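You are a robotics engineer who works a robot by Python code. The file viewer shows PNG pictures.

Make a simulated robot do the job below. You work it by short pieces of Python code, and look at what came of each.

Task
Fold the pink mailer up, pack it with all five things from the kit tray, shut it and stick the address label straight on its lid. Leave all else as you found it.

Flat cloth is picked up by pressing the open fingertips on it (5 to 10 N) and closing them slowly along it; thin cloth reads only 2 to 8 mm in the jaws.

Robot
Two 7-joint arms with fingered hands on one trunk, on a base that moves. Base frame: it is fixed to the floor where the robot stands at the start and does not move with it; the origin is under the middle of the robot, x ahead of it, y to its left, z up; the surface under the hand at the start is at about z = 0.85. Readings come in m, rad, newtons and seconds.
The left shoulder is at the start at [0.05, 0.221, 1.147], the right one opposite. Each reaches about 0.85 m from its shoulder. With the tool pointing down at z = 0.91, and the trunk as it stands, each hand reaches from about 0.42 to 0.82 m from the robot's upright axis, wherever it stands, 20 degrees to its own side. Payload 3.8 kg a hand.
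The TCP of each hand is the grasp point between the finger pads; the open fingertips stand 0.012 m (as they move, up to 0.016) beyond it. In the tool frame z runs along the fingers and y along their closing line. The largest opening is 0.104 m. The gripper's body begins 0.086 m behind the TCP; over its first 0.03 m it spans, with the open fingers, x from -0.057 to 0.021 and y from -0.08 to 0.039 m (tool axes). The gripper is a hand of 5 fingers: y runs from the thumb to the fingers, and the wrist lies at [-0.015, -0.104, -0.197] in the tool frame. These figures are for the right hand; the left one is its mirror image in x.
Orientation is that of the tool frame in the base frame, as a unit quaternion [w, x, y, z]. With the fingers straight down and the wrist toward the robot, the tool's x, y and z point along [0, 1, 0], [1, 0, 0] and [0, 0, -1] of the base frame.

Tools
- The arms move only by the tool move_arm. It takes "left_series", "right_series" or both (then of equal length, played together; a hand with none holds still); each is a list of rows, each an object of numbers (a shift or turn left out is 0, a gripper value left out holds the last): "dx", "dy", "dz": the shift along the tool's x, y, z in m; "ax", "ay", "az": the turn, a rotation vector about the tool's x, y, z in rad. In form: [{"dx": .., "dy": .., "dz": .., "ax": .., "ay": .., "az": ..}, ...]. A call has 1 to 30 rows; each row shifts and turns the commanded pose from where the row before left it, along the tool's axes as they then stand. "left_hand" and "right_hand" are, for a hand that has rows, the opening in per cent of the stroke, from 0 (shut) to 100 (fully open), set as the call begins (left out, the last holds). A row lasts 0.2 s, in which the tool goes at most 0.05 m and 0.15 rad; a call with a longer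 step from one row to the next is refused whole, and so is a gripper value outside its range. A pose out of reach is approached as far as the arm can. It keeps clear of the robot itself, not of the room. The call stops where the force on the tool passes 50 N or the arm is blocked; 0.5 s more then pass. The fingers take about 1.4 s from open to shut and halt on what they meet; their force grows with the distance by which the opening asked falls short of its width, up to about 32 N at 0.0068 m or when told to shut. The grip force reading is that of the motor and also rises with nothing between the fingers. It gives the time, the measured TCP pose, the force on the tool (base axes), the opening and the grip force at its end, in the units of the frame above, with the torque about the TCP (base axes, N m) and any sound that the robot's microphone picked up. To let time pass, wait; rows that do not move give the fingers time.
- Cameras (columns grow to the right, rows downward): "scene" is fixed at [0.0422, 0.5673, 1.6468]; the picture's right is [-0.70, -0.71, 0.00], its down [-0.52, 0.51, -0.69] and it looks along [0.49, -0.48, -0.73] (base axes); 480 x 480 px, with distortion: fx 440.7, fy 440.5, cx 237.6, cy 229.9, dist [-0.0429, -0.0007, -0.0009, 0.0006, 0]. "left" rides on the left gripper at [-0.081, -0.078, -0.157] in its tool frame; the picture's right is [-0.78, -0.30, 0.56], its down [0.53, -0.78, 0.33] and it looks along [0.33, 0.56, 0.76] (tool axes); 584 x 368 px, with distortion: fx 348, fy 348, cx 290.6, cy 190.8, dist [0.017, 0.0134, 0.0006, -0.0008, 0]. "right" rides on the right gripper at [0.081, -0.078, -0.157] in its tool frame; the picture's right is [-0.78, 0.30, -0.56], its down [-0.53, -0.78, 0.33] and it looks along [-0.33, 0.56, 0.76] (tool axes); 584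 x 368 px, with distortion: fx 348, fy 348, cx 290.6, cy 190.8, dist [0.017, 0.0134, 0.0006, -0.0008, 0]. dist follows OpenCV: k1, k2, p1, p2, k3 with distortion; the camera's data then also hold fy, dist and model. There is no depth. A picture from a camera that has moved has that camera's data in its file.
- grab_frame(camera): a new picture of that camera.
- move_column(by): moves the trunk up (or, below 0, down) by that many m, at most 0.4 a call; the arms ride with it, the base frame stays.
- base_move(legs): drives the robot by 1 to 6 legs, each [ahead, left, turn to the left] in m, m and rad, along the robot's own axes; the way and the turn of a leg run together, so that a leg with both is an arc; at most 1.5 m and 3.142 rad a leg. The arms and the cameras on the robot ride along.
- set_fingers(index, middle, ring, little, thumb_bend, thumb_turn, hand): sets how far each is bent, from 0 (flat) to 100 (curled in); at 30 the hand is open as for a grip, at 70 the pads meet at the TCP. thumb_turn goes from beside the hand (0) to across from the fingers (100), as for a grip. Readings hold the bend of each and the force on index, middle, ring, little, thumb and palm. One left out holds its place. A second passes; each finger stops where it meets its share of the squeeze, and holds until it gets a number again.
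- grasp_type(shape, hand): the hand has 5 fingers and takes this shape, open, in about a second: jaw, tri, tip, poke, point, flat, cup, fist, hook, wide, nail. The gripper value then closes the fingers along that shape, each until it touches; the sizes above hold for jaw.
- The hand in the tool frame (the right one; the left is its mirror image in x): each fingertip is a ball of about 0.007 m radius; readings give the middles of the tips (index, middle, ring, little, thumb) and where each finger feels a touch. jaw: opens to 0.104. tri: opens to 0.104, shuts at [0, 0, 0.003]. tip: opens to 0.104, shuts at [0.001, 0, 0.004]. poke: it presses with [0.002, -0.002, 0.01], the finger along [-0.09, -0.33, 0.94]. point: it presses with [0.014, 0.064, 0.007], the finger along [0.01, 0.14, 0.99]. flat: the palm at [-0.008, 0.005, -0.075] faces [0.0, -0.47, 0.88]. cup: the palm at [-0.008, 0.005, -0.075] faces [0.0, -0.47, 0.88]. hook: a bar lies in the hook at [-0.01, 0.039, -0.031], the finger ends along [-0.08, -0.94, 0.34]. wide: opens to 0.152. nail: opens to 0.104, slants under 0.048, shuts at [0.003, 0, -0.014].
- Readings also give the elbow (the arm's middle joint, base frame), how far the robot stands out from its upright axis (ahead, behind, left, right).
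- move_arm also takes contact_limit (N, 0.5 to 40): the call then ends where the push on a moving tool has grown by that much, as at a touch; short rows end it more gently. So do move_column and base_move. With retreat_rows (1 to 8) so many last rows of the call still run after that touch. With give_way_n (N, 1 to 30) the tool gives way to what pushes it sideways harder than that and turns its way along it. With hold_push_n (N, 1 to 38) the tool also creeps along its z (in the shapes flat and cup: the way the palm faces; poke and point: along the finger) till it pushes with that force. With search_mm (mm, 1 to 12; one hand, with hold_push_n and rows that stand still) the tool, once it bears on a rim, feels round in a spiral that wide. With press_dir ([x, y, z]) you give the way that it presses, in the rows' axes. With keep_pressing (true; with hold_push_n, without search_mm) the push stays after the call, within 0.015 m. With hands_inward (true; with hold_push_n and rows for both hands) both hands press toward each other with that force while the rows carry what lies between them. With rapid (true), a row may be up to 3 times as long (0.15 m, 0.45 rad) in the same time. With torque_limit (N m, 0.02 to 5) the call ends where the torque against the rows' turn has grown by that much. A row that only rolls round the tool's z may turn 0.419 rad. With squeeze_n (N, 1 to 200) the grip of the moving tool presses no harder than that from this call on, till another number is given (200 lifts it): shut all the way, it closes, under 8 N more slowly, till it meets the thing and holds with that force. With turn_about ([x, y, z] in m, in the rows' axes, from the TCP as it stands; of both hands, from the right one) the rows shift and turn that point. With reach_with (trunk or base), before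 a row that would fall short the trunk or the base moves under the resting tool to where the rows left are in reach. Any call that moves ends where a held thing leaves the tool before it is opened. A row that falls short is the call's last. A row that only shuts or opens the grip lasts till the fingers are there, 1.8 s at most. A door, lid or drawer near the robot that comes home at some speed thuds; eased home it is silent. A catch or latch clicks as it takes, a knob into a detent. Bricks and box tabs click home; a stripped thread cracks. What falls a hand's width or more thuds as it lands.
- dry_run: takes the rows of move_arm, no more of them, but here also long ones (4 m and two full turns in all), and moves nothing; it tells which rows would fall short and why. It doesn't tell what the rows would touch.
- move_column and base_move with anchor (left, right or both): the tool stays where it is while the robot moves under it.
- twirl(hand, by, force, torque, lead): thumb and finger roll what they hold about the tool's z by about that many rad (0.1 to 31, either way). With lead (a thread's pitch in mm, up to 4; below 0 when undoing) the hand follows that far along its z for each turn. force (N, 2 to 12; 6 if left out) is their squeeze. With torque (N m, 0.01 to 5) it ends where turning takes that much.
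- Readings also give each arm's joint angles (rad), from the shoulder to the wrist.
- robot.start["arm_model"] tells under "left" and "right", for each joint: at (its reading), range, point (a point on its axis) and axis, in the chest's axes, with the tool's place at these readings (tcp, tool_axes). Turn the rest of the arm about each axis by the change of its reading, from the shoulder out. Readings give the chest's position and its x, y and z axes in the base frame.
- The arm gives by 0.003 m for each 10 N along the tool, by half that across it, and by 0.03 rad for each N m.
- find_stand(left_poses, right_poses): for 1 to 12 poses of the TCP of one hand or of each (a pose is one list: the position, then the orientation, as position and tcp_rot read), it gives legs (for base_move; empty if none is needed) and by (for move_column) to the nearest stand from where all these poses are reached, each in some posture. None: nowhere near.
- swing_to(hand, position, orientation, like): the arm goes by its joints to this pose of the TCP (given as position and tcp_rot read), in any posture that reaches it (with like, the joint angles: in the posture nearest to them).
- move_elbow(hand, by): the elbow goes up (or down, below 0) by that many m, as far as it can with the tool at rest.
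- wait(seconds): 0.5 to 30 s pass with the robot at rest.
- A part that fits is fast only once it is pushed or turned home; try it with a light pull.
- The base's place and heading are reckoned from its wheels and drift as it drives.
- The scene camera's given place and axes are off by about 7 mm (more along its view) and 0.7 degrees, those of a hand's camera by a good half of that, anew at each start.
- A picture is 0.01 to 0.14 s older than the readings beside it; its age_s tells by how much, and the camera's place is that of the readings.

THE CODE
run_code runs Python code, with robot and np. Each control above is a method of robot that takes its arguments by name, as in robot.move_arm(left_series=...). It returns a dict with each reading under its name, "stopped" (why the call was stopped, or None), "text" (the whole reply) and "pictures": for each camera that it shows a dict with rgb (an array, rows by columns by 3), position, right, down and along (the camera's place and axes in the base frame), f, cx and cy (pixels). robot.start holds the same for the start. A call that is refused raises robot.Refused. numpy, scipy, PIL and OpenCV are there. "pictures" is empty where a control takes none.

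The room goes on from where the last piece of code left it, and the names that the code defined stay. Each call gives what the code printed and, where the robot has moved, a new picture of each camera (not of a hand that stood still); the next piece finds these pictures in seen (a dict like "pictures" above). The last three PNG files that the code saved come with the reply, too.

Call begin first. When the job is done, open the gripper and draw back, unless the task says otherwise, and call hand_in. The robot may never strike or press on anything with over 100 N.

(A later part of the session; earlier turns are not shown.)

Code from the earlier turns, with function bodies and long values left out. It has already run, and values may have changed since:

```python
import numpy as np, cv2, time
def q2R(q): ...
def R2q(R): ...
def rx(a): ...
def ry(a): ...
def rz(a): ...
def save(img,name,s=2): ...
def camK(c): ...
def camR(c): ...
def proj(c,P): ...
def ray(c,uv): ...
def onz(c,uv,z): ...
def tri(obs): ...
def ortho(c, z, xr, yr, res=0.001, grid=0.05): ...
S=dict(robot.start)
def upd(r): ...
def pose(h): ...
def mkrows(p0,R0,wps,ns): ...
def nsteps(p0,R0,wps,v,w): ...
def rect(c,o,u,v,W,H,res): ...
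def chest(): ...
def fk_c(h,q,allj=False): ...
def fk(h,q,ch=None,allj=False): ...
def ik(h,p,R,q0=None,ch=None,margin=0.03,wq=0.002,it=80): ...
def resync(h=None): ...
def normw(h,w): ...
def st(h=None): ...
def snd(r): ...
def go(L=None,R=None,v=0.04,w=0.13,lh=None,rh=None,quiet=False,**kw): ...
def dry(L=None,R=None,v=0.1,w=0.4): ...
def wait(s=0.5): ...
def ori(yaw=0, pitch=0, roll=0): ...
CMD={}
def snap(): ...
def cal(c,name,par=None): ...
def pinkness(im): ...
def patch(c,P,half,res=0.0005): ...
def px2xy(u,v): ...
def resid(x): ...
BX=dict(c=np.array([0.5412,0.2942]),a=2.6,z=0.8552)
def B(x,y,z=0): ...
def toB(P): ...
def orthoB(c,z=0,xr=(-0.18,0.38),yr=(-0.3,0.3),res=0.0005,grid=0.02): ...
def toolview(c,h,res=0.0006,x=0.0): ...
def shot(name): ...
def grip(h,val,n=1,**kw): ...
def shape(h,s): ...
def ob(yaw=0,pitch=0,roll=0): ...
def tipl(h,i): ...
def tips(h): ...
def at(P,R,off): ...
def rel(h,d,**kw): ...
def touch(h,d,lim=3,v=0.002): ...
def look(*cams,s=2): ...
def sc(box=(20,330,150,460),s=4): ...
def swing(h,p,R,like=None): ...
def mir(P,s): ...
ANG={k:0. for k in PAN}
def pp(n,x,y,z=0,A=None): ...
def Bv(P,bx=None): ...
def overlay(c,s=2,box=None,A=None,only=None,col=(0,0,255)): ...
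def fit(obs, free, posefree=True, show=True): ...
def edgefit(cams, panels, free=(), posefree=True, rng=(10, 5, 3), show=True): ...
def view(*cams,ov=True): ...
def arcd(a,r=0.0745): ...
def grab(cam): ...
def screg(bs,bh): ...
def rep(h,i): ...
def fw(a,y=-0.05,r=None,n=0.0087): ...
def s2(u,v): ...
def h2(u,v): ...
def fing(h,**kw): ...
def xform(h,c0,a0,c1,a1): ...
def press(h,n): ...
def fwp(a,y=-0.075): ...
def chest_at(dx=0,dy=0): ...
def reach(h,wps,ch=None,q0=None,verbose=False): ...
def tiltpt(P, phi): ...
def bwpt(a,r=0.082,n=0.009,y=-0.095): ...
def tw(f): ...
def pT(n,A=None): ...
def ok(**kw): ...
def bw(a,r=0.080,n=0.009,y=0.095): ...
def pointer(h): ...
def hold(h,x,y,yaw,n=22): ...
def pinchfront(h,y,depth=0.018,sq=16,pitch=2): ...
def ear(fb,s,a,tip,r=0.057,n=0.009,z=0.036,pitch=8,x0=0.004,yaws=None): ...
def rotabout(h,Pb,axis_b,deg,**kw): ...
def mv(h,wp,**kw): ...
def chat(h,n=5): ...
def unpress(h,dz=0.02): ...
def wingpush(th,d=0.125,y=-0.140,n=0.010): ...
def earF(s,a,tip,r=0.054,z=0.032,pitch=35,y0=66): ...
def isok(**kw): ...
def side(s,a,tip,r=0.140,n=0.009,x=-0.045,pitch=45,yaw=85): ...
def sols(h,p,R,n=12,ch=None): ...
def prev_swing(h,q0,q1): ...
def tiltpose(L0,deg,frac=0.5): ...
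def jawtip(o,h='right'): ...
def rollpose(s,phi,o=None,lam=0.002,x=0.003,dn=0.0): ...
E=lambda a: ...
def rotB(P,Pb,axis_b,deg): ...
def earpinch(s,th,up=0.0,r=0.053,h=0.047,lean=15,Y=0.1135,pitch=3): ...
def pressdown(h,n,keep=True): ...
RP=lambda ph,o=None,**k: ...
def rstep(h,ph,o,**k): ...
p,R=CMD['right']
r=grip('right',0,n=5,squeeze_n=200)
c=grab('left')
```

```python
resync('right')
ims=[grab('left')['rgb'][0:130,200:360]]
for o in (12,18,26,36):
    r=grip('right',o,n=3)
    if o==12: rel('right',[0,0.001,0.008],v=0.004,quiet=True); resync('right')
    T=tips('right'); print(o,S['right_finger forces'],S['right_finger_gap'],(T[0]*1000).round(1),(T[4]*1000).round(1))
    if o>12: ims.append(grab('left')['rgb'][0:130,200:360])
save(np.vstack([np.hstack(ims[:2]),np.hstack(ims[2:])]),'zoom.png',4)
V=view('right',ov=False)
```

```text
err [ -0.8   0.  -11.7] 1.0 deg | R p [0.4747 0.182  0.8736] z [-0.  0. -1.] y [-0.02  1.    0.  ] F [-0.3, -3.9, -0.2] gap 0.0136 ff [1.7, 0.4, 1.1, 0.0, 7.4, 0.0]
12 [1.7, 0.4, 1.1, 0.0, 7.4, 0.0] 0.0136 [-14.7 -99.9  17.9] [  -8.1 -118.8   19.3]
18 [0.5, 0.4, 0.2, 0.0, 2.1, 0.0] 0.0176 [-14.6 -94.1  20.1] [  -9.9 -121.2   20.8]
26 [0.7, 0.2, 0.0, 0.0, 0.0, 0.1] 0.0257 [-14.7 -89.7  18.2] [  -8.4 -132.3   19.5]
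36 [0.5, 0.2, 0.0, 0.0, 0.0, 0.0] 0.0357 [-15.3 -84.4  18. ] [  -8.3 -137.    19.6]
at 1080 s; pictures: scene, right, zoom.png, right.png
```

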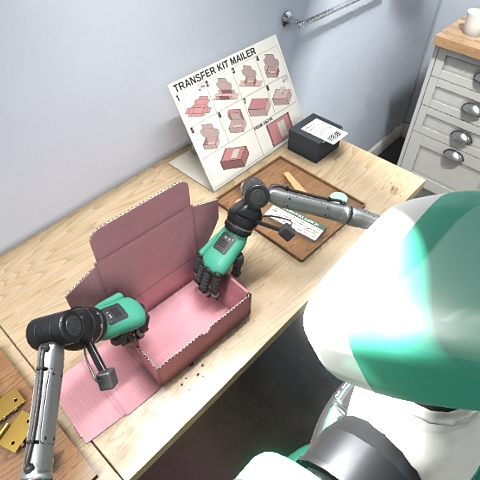

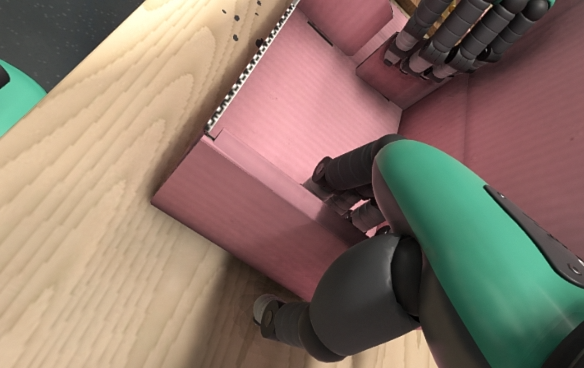

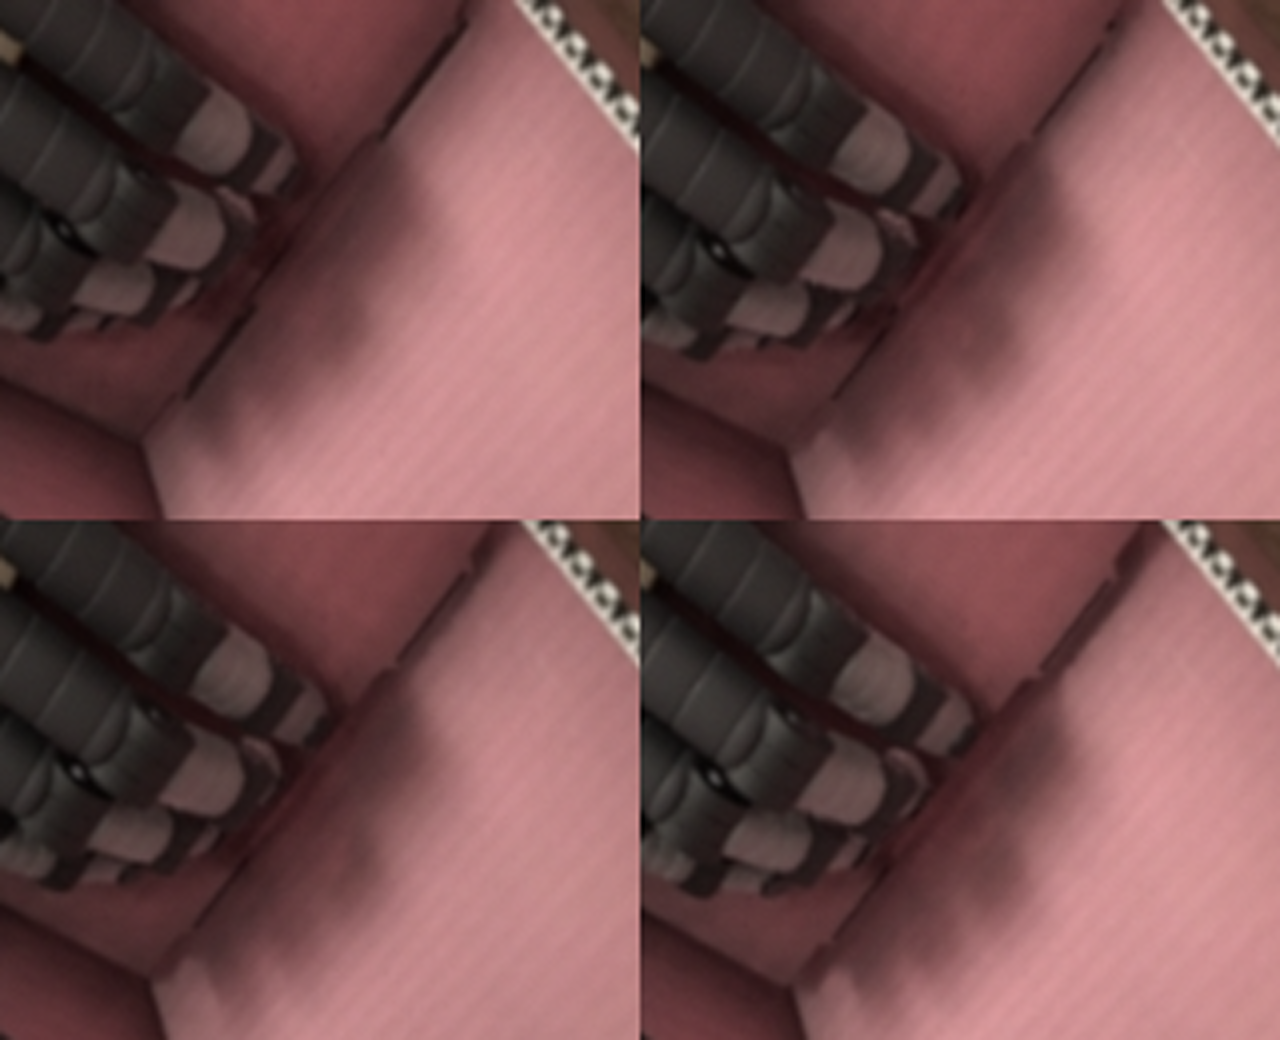

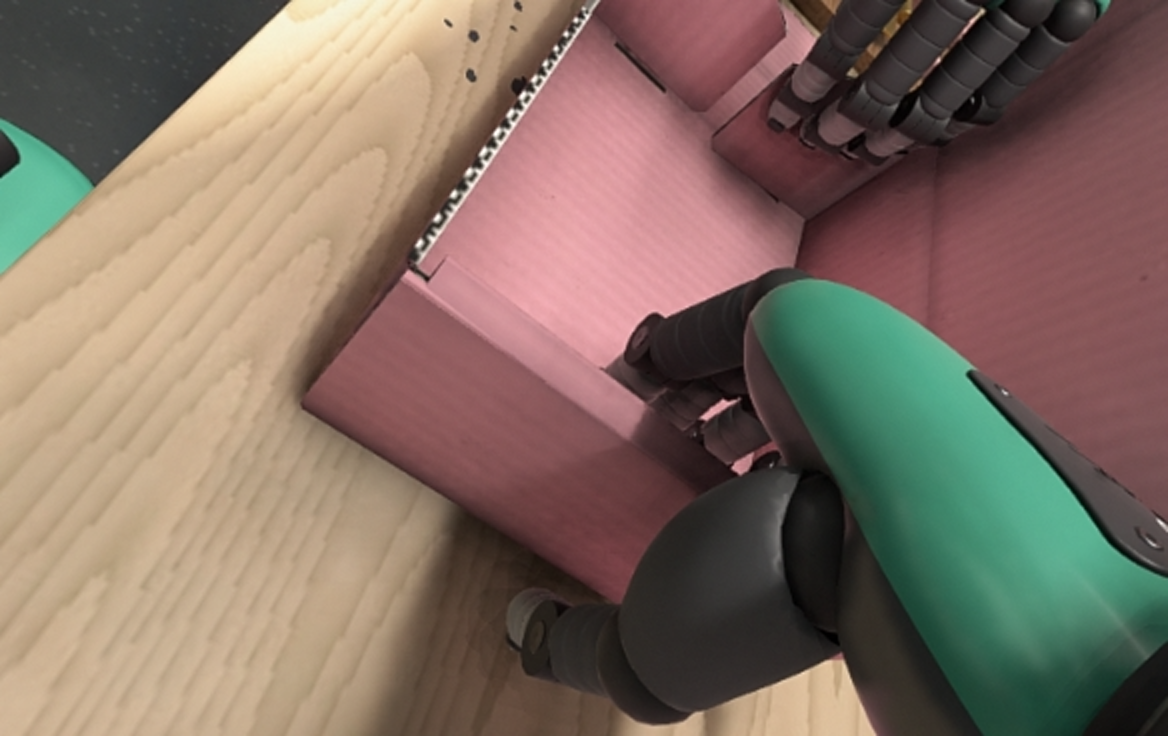

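```python
resync('right')
mv('right',(B(-0.006,-0.110,0.026),ob(90,0)),v=0.003,quiet=True)
r=grip('right',0,n=6,squeeze_n=12); wait(0.5); st('right'); print(tips('right')*1000)
unpress('left',0.012); grip('left',30,n=3); resync('left')
p,R=CMD['left']; mv('left',(p-0.07*R[:,2],R),v=0.02,quiet=True); resync('left')
shape('left','poke'); wait(1.0); tipK=tipl('left',0); print(tipK)
PK=lambda x,y,z: at(B(x,y,z),ob(-12,36),tipK)
W=[(B(-0.06,0.05,0.135),ob(-45,15)),PK(-0.075,-0.09,0.115)]
print(isok(L=W+[PK(-0.052,-0.107,0.1),PK(-0.052,-0.107,0.07)]))
V=view('scene','left','right',ov=False)
```

```text
R p [0.4755 0.1834 0.8775] z [ 0. -0. -1.] y [-0.02  1.   -0.  ] F [-1.8, -5.3, -0.3] gap 0.0157 ff [0.9, 0.9, 0.7, 0.0, 8.4, 0.0]
[[ -12.2471  -96.1045   23.9667]
 [   4.5515  -96.6483   23.0674]
 [  21.0485  -97.8859   24.8694]
 [  34.7578  -94.296    36.9619]
 [  -8.4997 -117.1169   22.5086]]
 err [ 2.5  2.7 -7.6] 0.6 deg | L p [0.5029 0.4064 0.9021] z [ 0.21 -0.05 -0.98] y [-0.04 -1.    0.05] F [0.7, 2.8, 0.8] gap 0.0001 ff [16.6, 2.6, 0.0, 0.1, 21.7, 0.1]
[-0.0036 -0.0004  0.0023]
ok
at 1090 s; pictures: scene, right, left, scene.png, left.png, right.png
```

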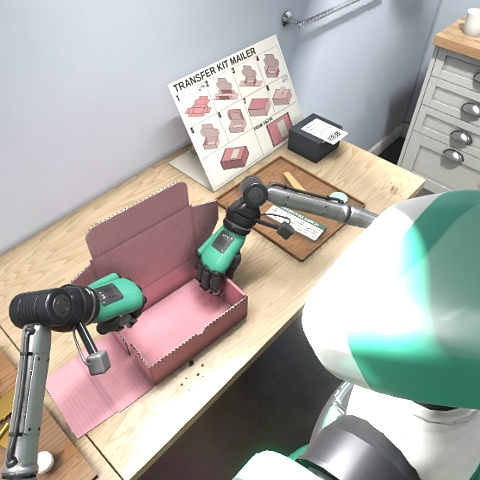

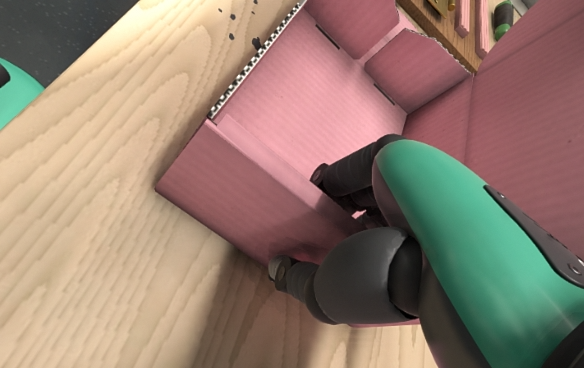

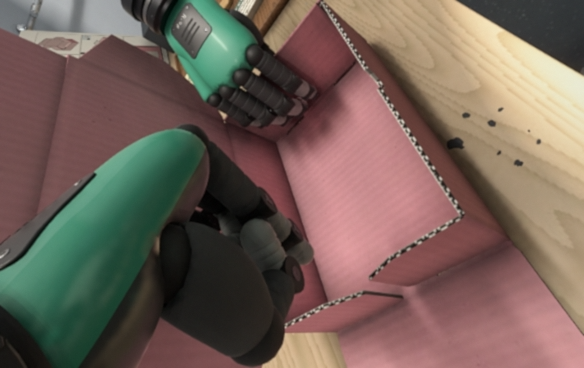

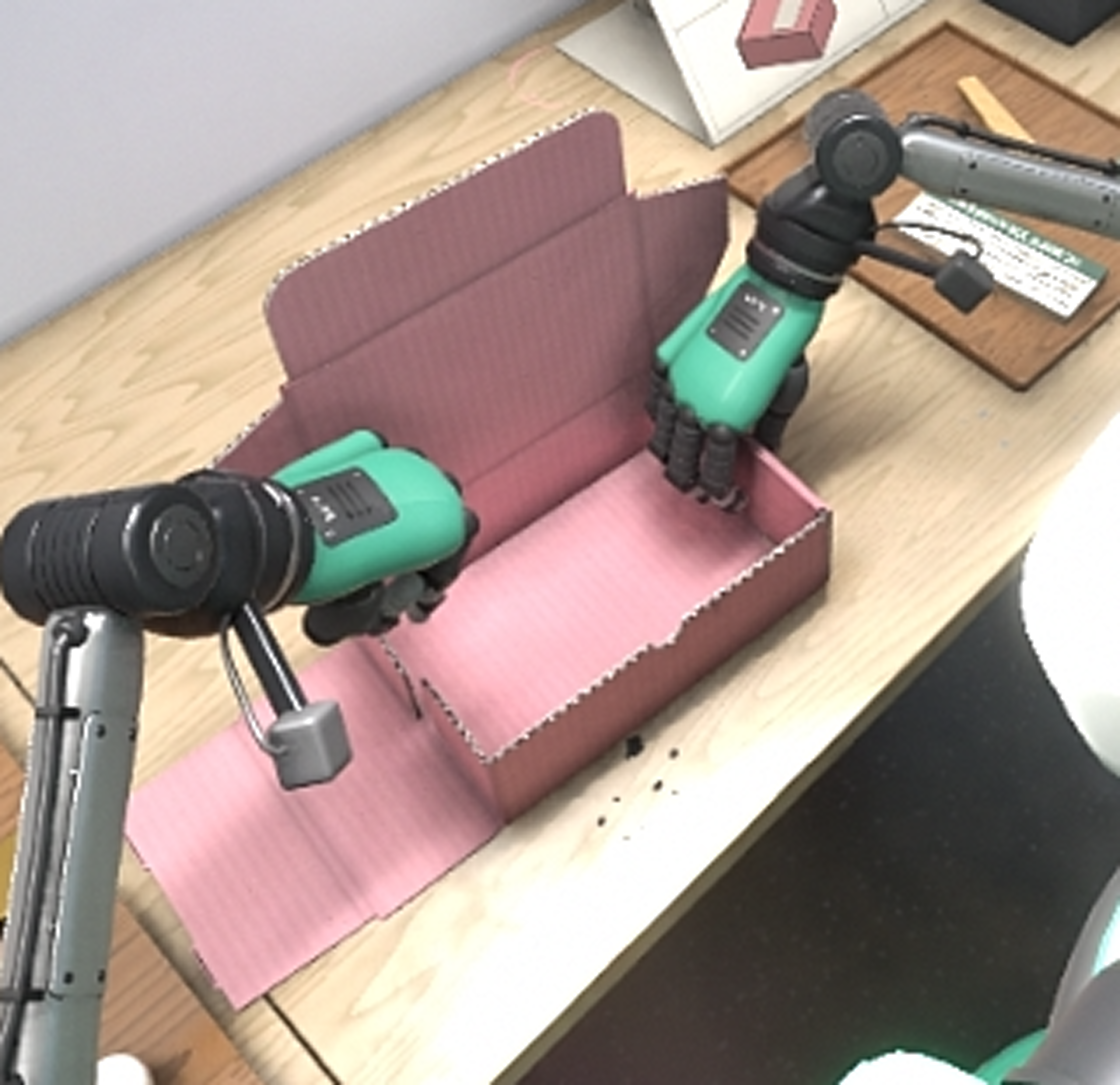

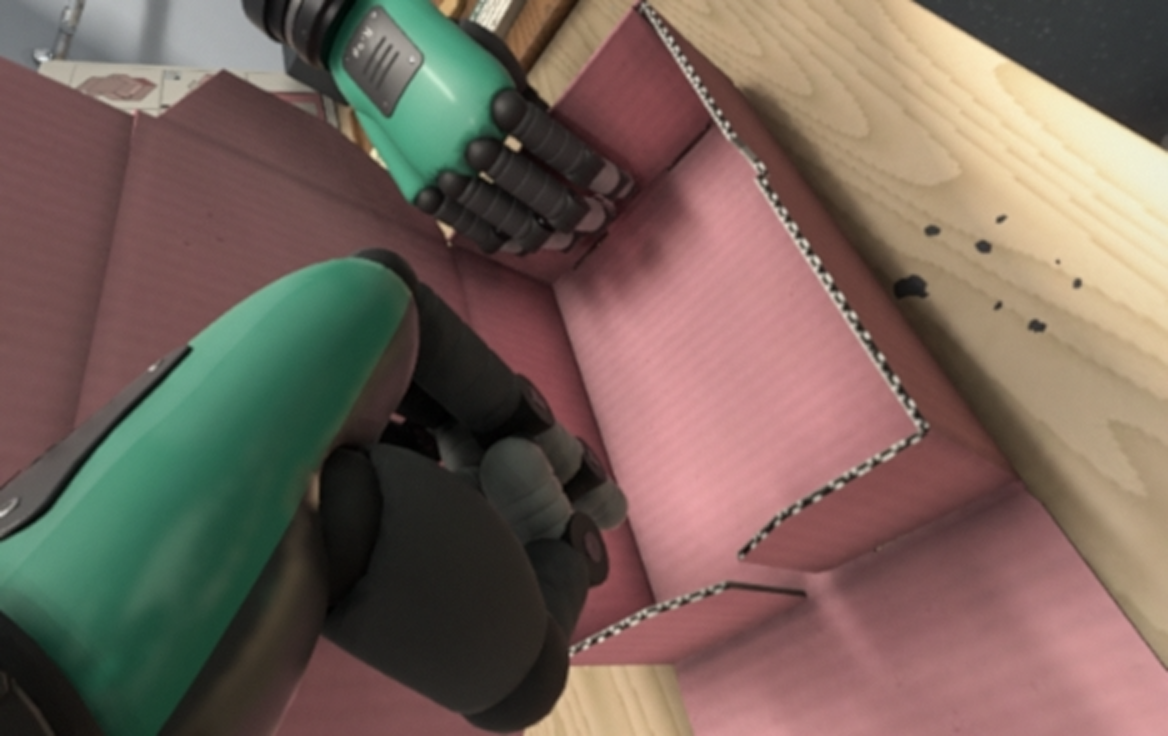

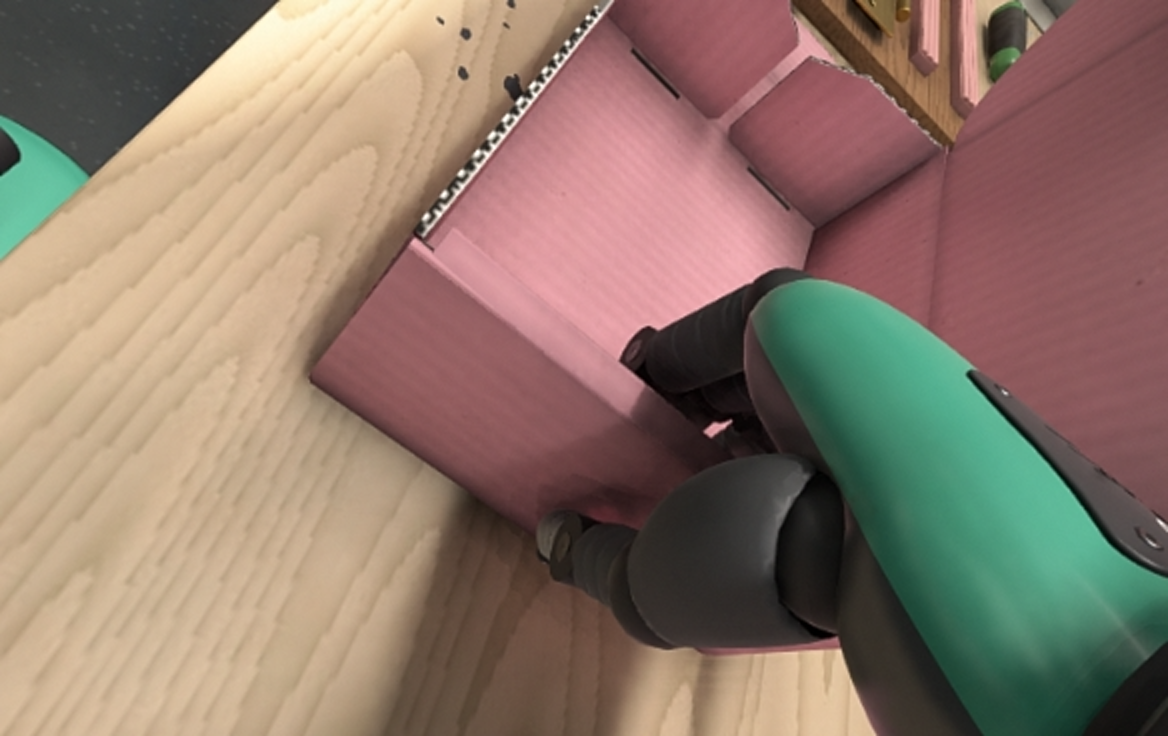

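```python
cs,cl,cr=V['scene'],V['left'],V['right']
ANG.update(sR=91,tR=89,iR=90)
fit([(cs,'iL',-.0705,.271,*s2(236,1010)),(cs,'sL',-.0775,.192,*s2(383,918)),(cs,'front',-.151,-.114,*s2(828,511)),(cs,'front',-.151,.114,*s2(489,763)),(cs,'wR',.270,-.172,*s2(725,176)),
(cl,'base',.0762,-.110,*h2(553,286)),(cl,'base',-.0762,.116,*h2(1020,478)),(cl,'base',.0762,.116,*h2(674,665)),(cl,'front',-.151,-.114,*h2(642,7)),
(cr,'base',-.0405,.1115,*h2(655,73)),(cr,'base',.0405,.1115,*h2(770,189)),(cr,'base',-.0775,-.119,*h2(311,379)),(cr,'sR',-.0775,-.192,*h2(412,240))],['back','front','sR'])
print(tips('right')*1000); st('right')
W=[(B(-0.06,0.05,0.135),ob(-45,15)),PK(-0.075,-0.09,0.115)]
go(L=W,quiet=True); resync('left'); go(L=PK(-0.055,-0.112,0.097),v=0.01); rep('left',0)
V=view('scene','left','right')
```

```text
BX {'c': array([0.4832, 0.307 ]), 'a': np.float64(-3.564146723323653), 'z': 0.8525} {'back': np.float64(88.4), 'front': np.float64(90.1), 'sR': np.float64(91.9)} res [0.8 0.9 1.6 1.2 0.2 4.3 4.3 2.  0.5 3.3 3.3 5.8 0.7]
[[  -6.7908 -105.4106   21.9656]
 [  10.5004 -105.7237   21.6687]
 [  26.2964 -106.1557   26.472 ]
 [  41.9193 -104.5835   37.0712]
 [   0.6836 -124.5353   23.4048]]
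R p [0.4764 0.1851 0.8777] z [ 0. -0. -1.] y [-0.02  1.   -0.  ] F [-0.8, -0.3, -0.3] gap 0.0091 ff [3.4, 3.6, 1.4, 0.0, 8.2, 0.1]
  >> left hand out of reach, approached as far as the arm can: row 10 (row 10: joint 4 at its end (1 is at the shoulder); short by 0.007 m and 0.035 rad)
L p [0.4159 0.2997 0.9785] z [ 0.35 -0.21 -0.91] y [ 0.75 -0.52  0.41] F [-0.2, -0.1, 0.5] gap 0.0 ff [0.1, 0.1, 0.0, 0.0, 0.1, 0.1]
R p [0.4764 0.1851 0.8778] z [ 0. -0. -1.] y [-0.02  1.   -0.  ] F [0.4, -0.2, 0.4] gap 0.0095 ff [4.0, 3.7, 0.7, 0.1, 8.5, 0.1]
Traceback (most recent call last):
  File "code139", line 8, in <module>
    go(L=W,quiet=True); resync('left'); go(L=PK(-0.055,-0.112,0.097),v=0.01); rep('left',0)
    ~~^^^^^^^^^^^^^^^^
RuntimeError: fell short
at 1092 s; pictures: scene, left
```

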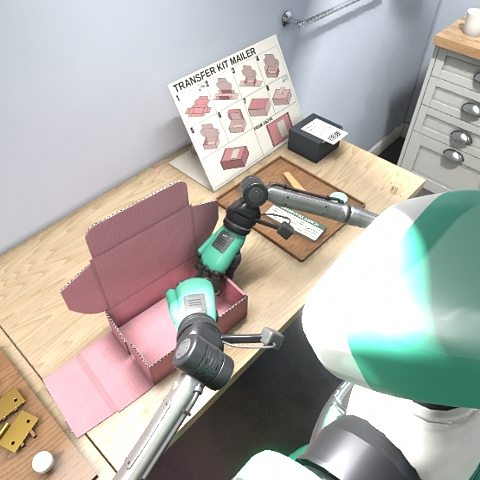

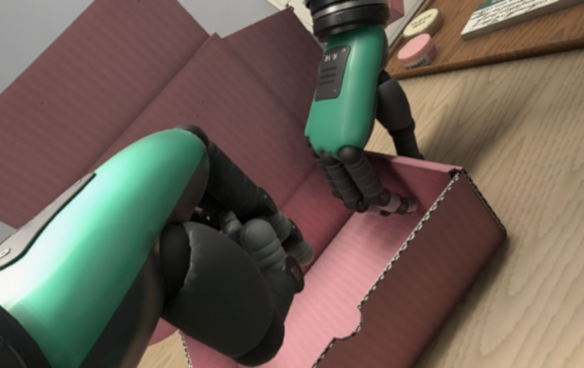

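```python
PK=lambda x,y,z,pt=32,yw=-15: at(B(x,y,z),ob(yw,pt),tipK)
W=[PK(-0.06,-0.05,0.12,20,-25),PK(-0.065,-0.10,0.105,30,-15),PK(-0.054,-0.112,0.097)]
ok(L=W+[PK(-0.054,-0.112,0.065)]); go(L=W,v=0.02,quiet=True,contact_limit=3); resync('left'); wait(0.5); rep('left',0)
V=view('scene','left','right')
```

```text
L ball [ -52.3 -113.3   95.2] touch None F [-0.1  0.2 -0.2] [0.0, 0.1, 0.1, 0.0, 0.0, 0.1]
at 1097 s; pictures: scene, left, scene.png, left.png, right.png
```

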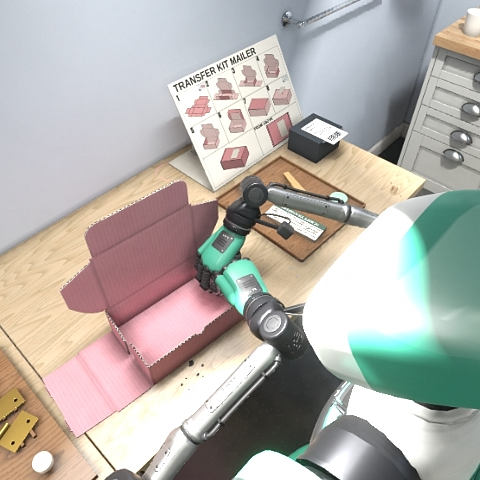

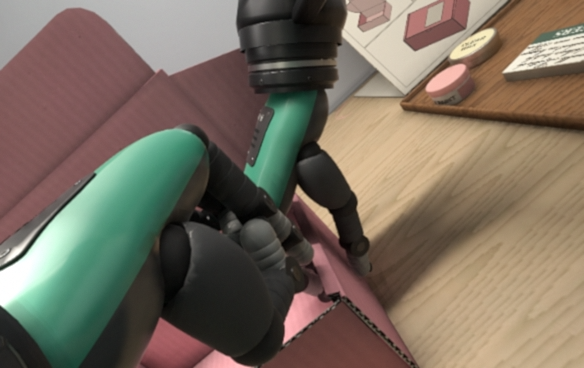

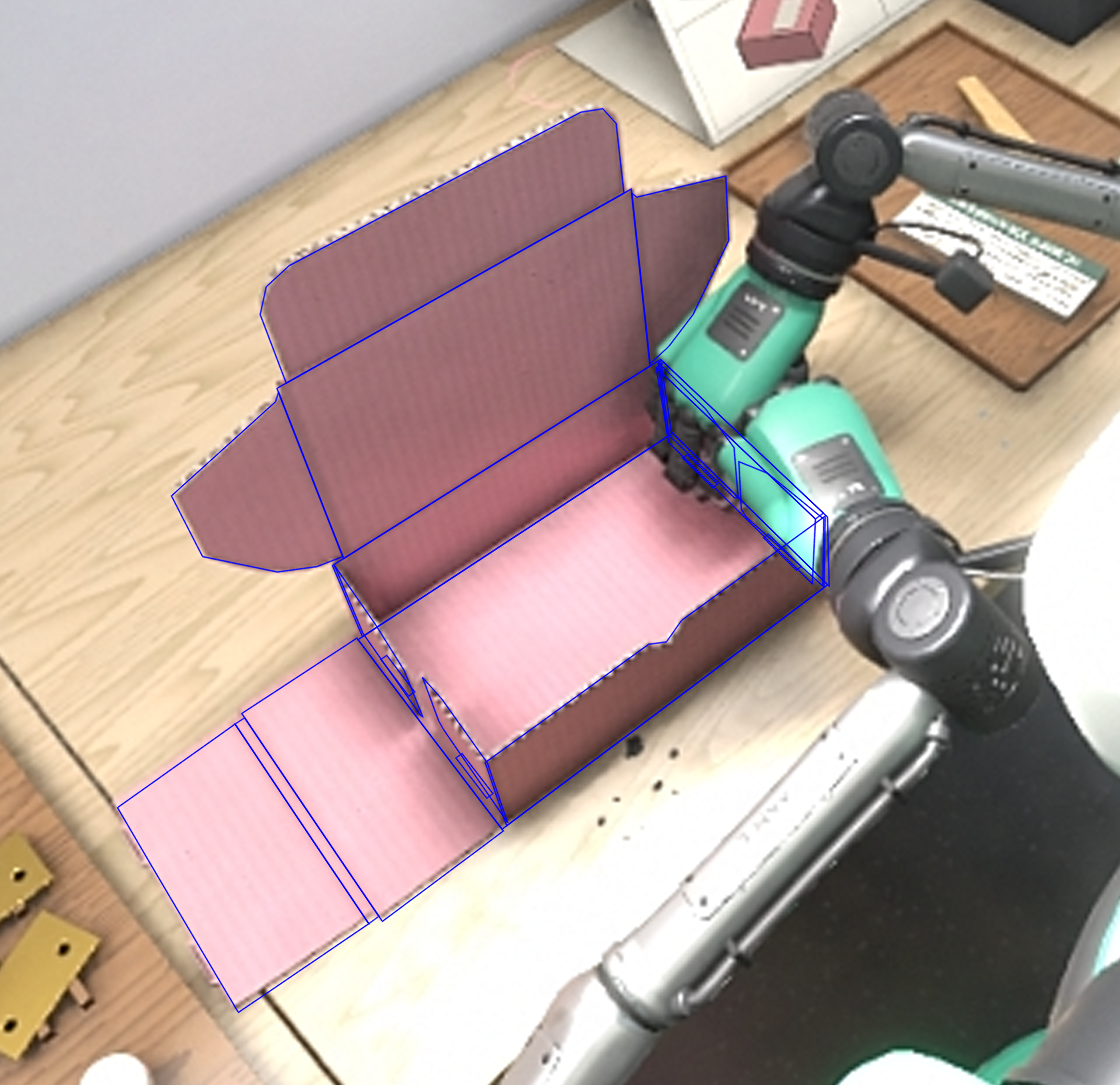

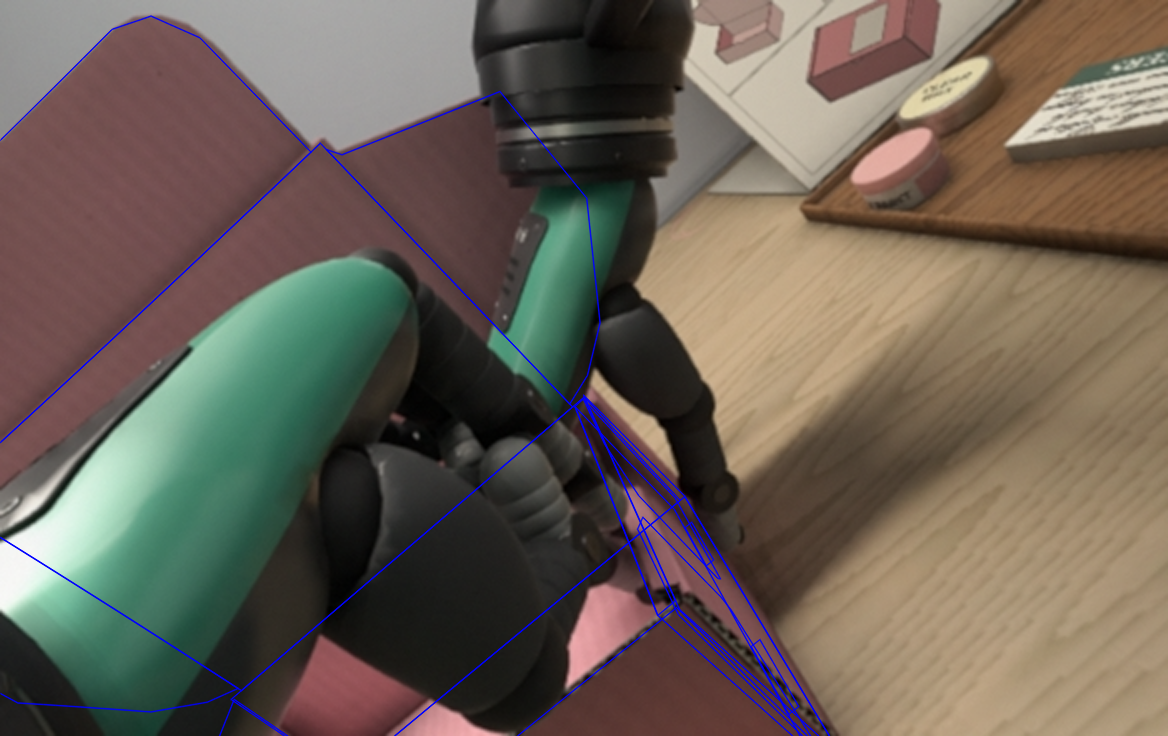

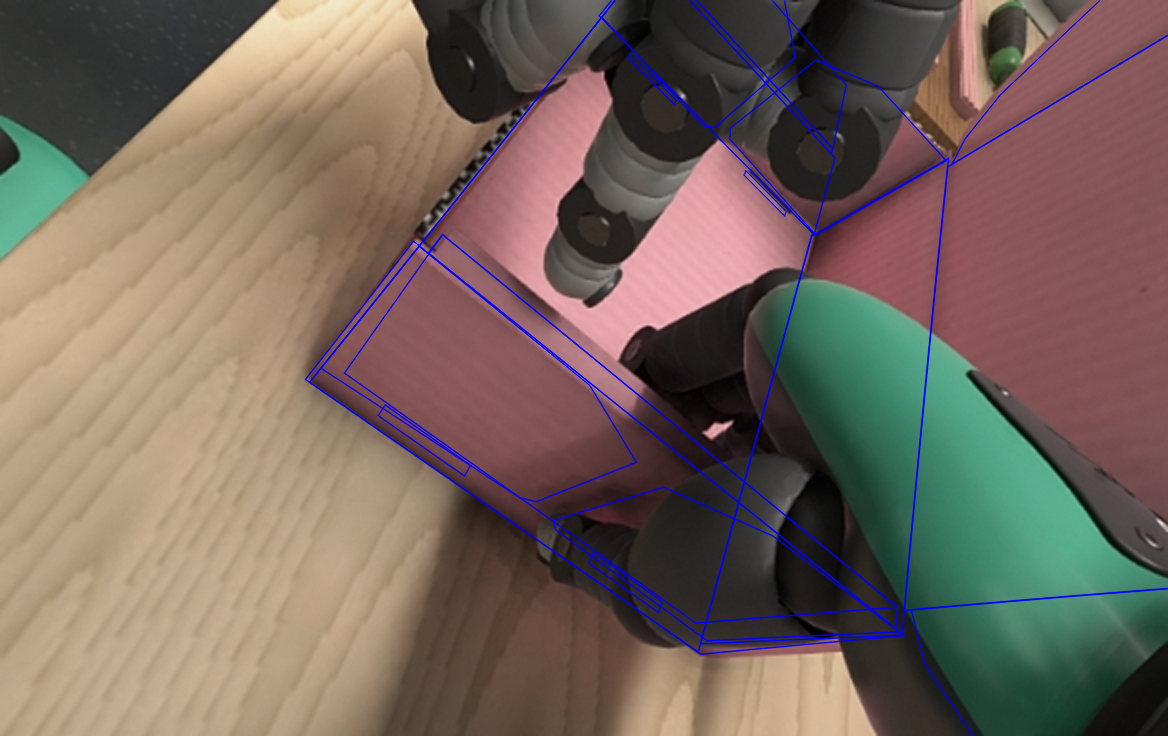

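```python
go(L=PK(-0.054,-0.1105,0.092),v=0.004,quiet=True); resync('left')
touch('left',[0,0,-0.018],lim=2,v=0.0015); wait(0.5); rep('left',0)
for n in (8,16,24):
    pressdown('left',n); wait(0.5); rep('left',0); print('   R',S['right_finger forces'],S['right_mean force'])
V=view('left','right',ov=False)
```

```text
STOPPED: stopped in row 8 (left hand): the force on the tool changed by as much
 err [-0.6 -0.6  7.1] 0.0 deg | L p [0.4208 0.2038 0.9383] z [ 0.5  -0.17 -0.85] y [ 0.8  -0.27  0.53] F [-0.2, -0.6, 1.3] gap 0.0 ff [1.3, 0.0, 0.0, 0.1, 0.0, 0.1]
L ball [ -54.  -109.2   83.7] touch [ -53.  -113.5   79.2] F [-0.3 -0.   0.9] [1.3, 0.0, 0.0, 0.0, 0.0, 0.1]
L p [0.4206 0.204  0.937 ] z [ 0.51 -0.17 -0.84] y [ 0.8  -0.27  0.54] F [-0.5, 1.1, 8.3] gap 0.0 ff [8.2, 0.0, 0.0, 0.1, 0.0, 0.0]
L ball [ -54.2 -108.9   82.7] touch [ -47.7 -113.3   79.2] F [-0.7  0.7  8.2] [8.6, 0.0, 0.1, 0.0, 0.0, 0.1]
   R [4.4, 3.4, 0.8, 0.1, 8.6, 0.1] [1.26, -0.19, -0.51]
L p [0.4207 0.204  0.9367] z [ 0.52 -0.18 -0.84] y [ 0.8  -0.26  0.54] F [-1.0, 1.9, 14.9] gap 0.0 ff [15.4, 0.0, 0.0, 0.0, 0.0, 0.0]
L ball [ -53.8 -110.1   81.5] touch [ -49.  -114.3   76.4] F [ 0.2  1.4 15. ] [15.4, 0.1, 0.1, 0.1, 0.0, 0.1]
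   R [4.4, 3.3, 0.7, 0.1, 8.8, 0.0] [1.84, -0.65, -0.06]
L p [0.4205 0.2037 0.9354] z [ 0.52 -0.18 -0.83] y [ 0.79 -0.26  0.55] F [0.3, 2.8, 22.8] gap 0.0 ff [24.2, 0.0, 0.1, 0.1, 0.1, 0.0]
L ball [ -54.5 -109.3   80.7] touch [ -48.6 -113.1   78.1] F [ 0.6  2.3 23.1] [24.2, 0.0, 0.1, 0.1, 0.0, 0.0]
   R [3.6, 2.8, 1.1, 0.0, 8.5, 0.0] [2.22, -1.18, 0.58]
at 1108 s; pictures: scene, left, left.png, right.png
```

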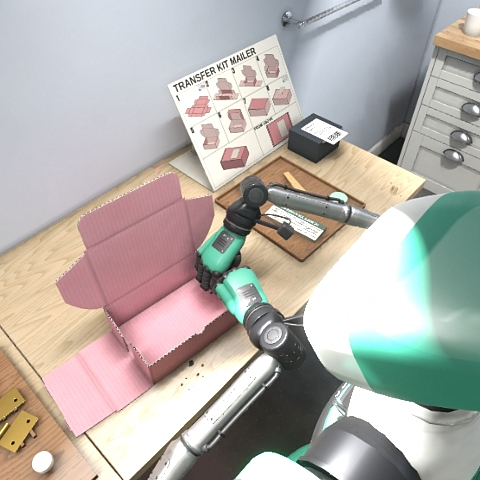

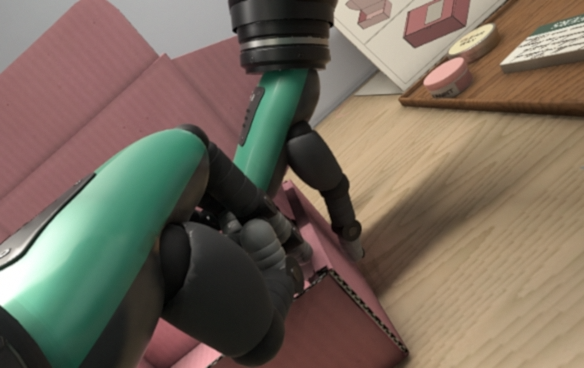

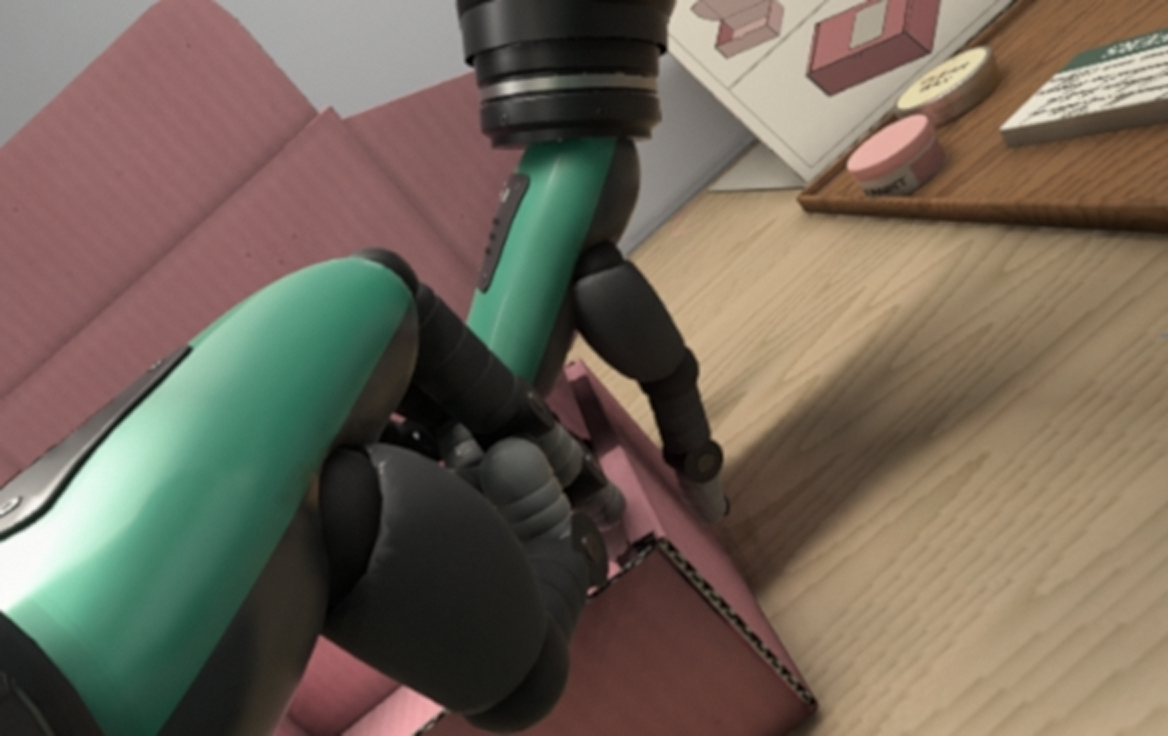

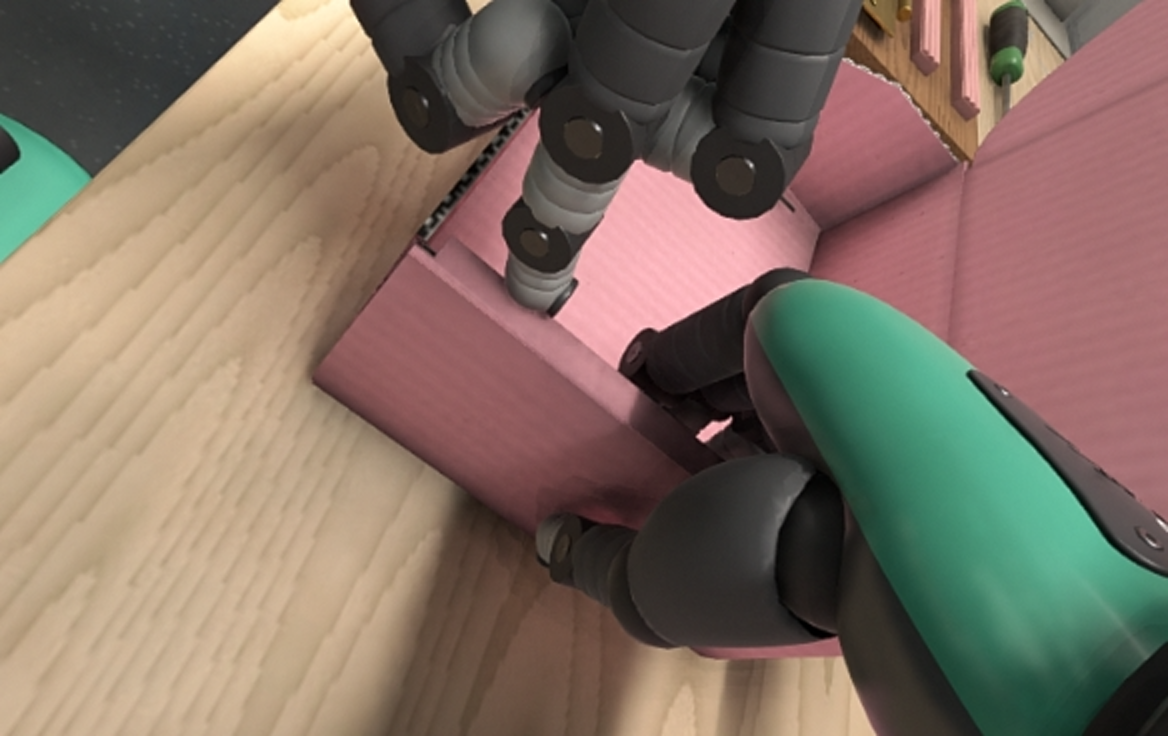

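```python
r=grip('right',0,n=5,squeeze_n=30); wait(0.5); print(S['right_finger forces'],S['right_finger_gap'],(tips('right')[[0,1,4]]*1000).round(1)); rep('left',0)
for o in (14,20,28):
    r=grip('right',o,n=3); T=tips('right'); print(o,S['right_finger forces'],S['right_finger_gap'],(T[0]*1000).round(1),(T[4]*1000).round(1)); rep('left',0)
V=view('scene','left','right',ov=False)
```

```text
>> heard: click, click
[11.3, 7.6, 2.8, 0.0, 23.9, 0.0] 0.0088 [[  -5.5 -106.7   23.6]
 [  10.9 -106.7   23.1]
 [   1.1 -124.6   23.7]]
L ball [ -54.  -110.3   81. ] touch [ -47.8 -113.2   77. ] F [-0.9  3.2 24.3] [24.4, 0.0, 0.0, 0.1, 0.1, 0.0]
14 [1.8, 1.5, 0.8, 0.1, 1.0, 0.0] 0.013 [  -6.6 -105.7   24.3] [   1.8 -127.8   24.8]
L ball [ -54.6 -108.2   80.5] touch [ -48.8 -111.3   76.2] F [-0.   1.7 23.4] [24.5, 0.0, 0.0, 0.0, 0.0, 0.1]
20 [0.2, 0.1, 0.1, 0.1, 0.0, 0.0] 0.018 [  -4.6 -102.6   25.2] [   2.2 -129.5   25.4]
L ball [ -54.4 -108.1   80.8] touch [ -48.9 -112.3   76.6] F [ 1.3  1.6 24.1] [24.5, 0.1, 0.0, 0.1, 0.0, 0.0]
28 [0.0, 0.0, 0.0, 0.1, 0.0, 0.0] 0.0278 [  -5.9 -100.    22.4] [   2.7 -143.2   24.6]
L ball [ -54.2 -108.1   80.9] touch [ -49.3 -111.5   76.4] F [ 1.7  1.2 23.9] [25.1, 0.1, 0.0, 0.1, 0.0, 0.0]
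at 1114 s; pictures: scene, right, scene.png, left.png, right.png
```

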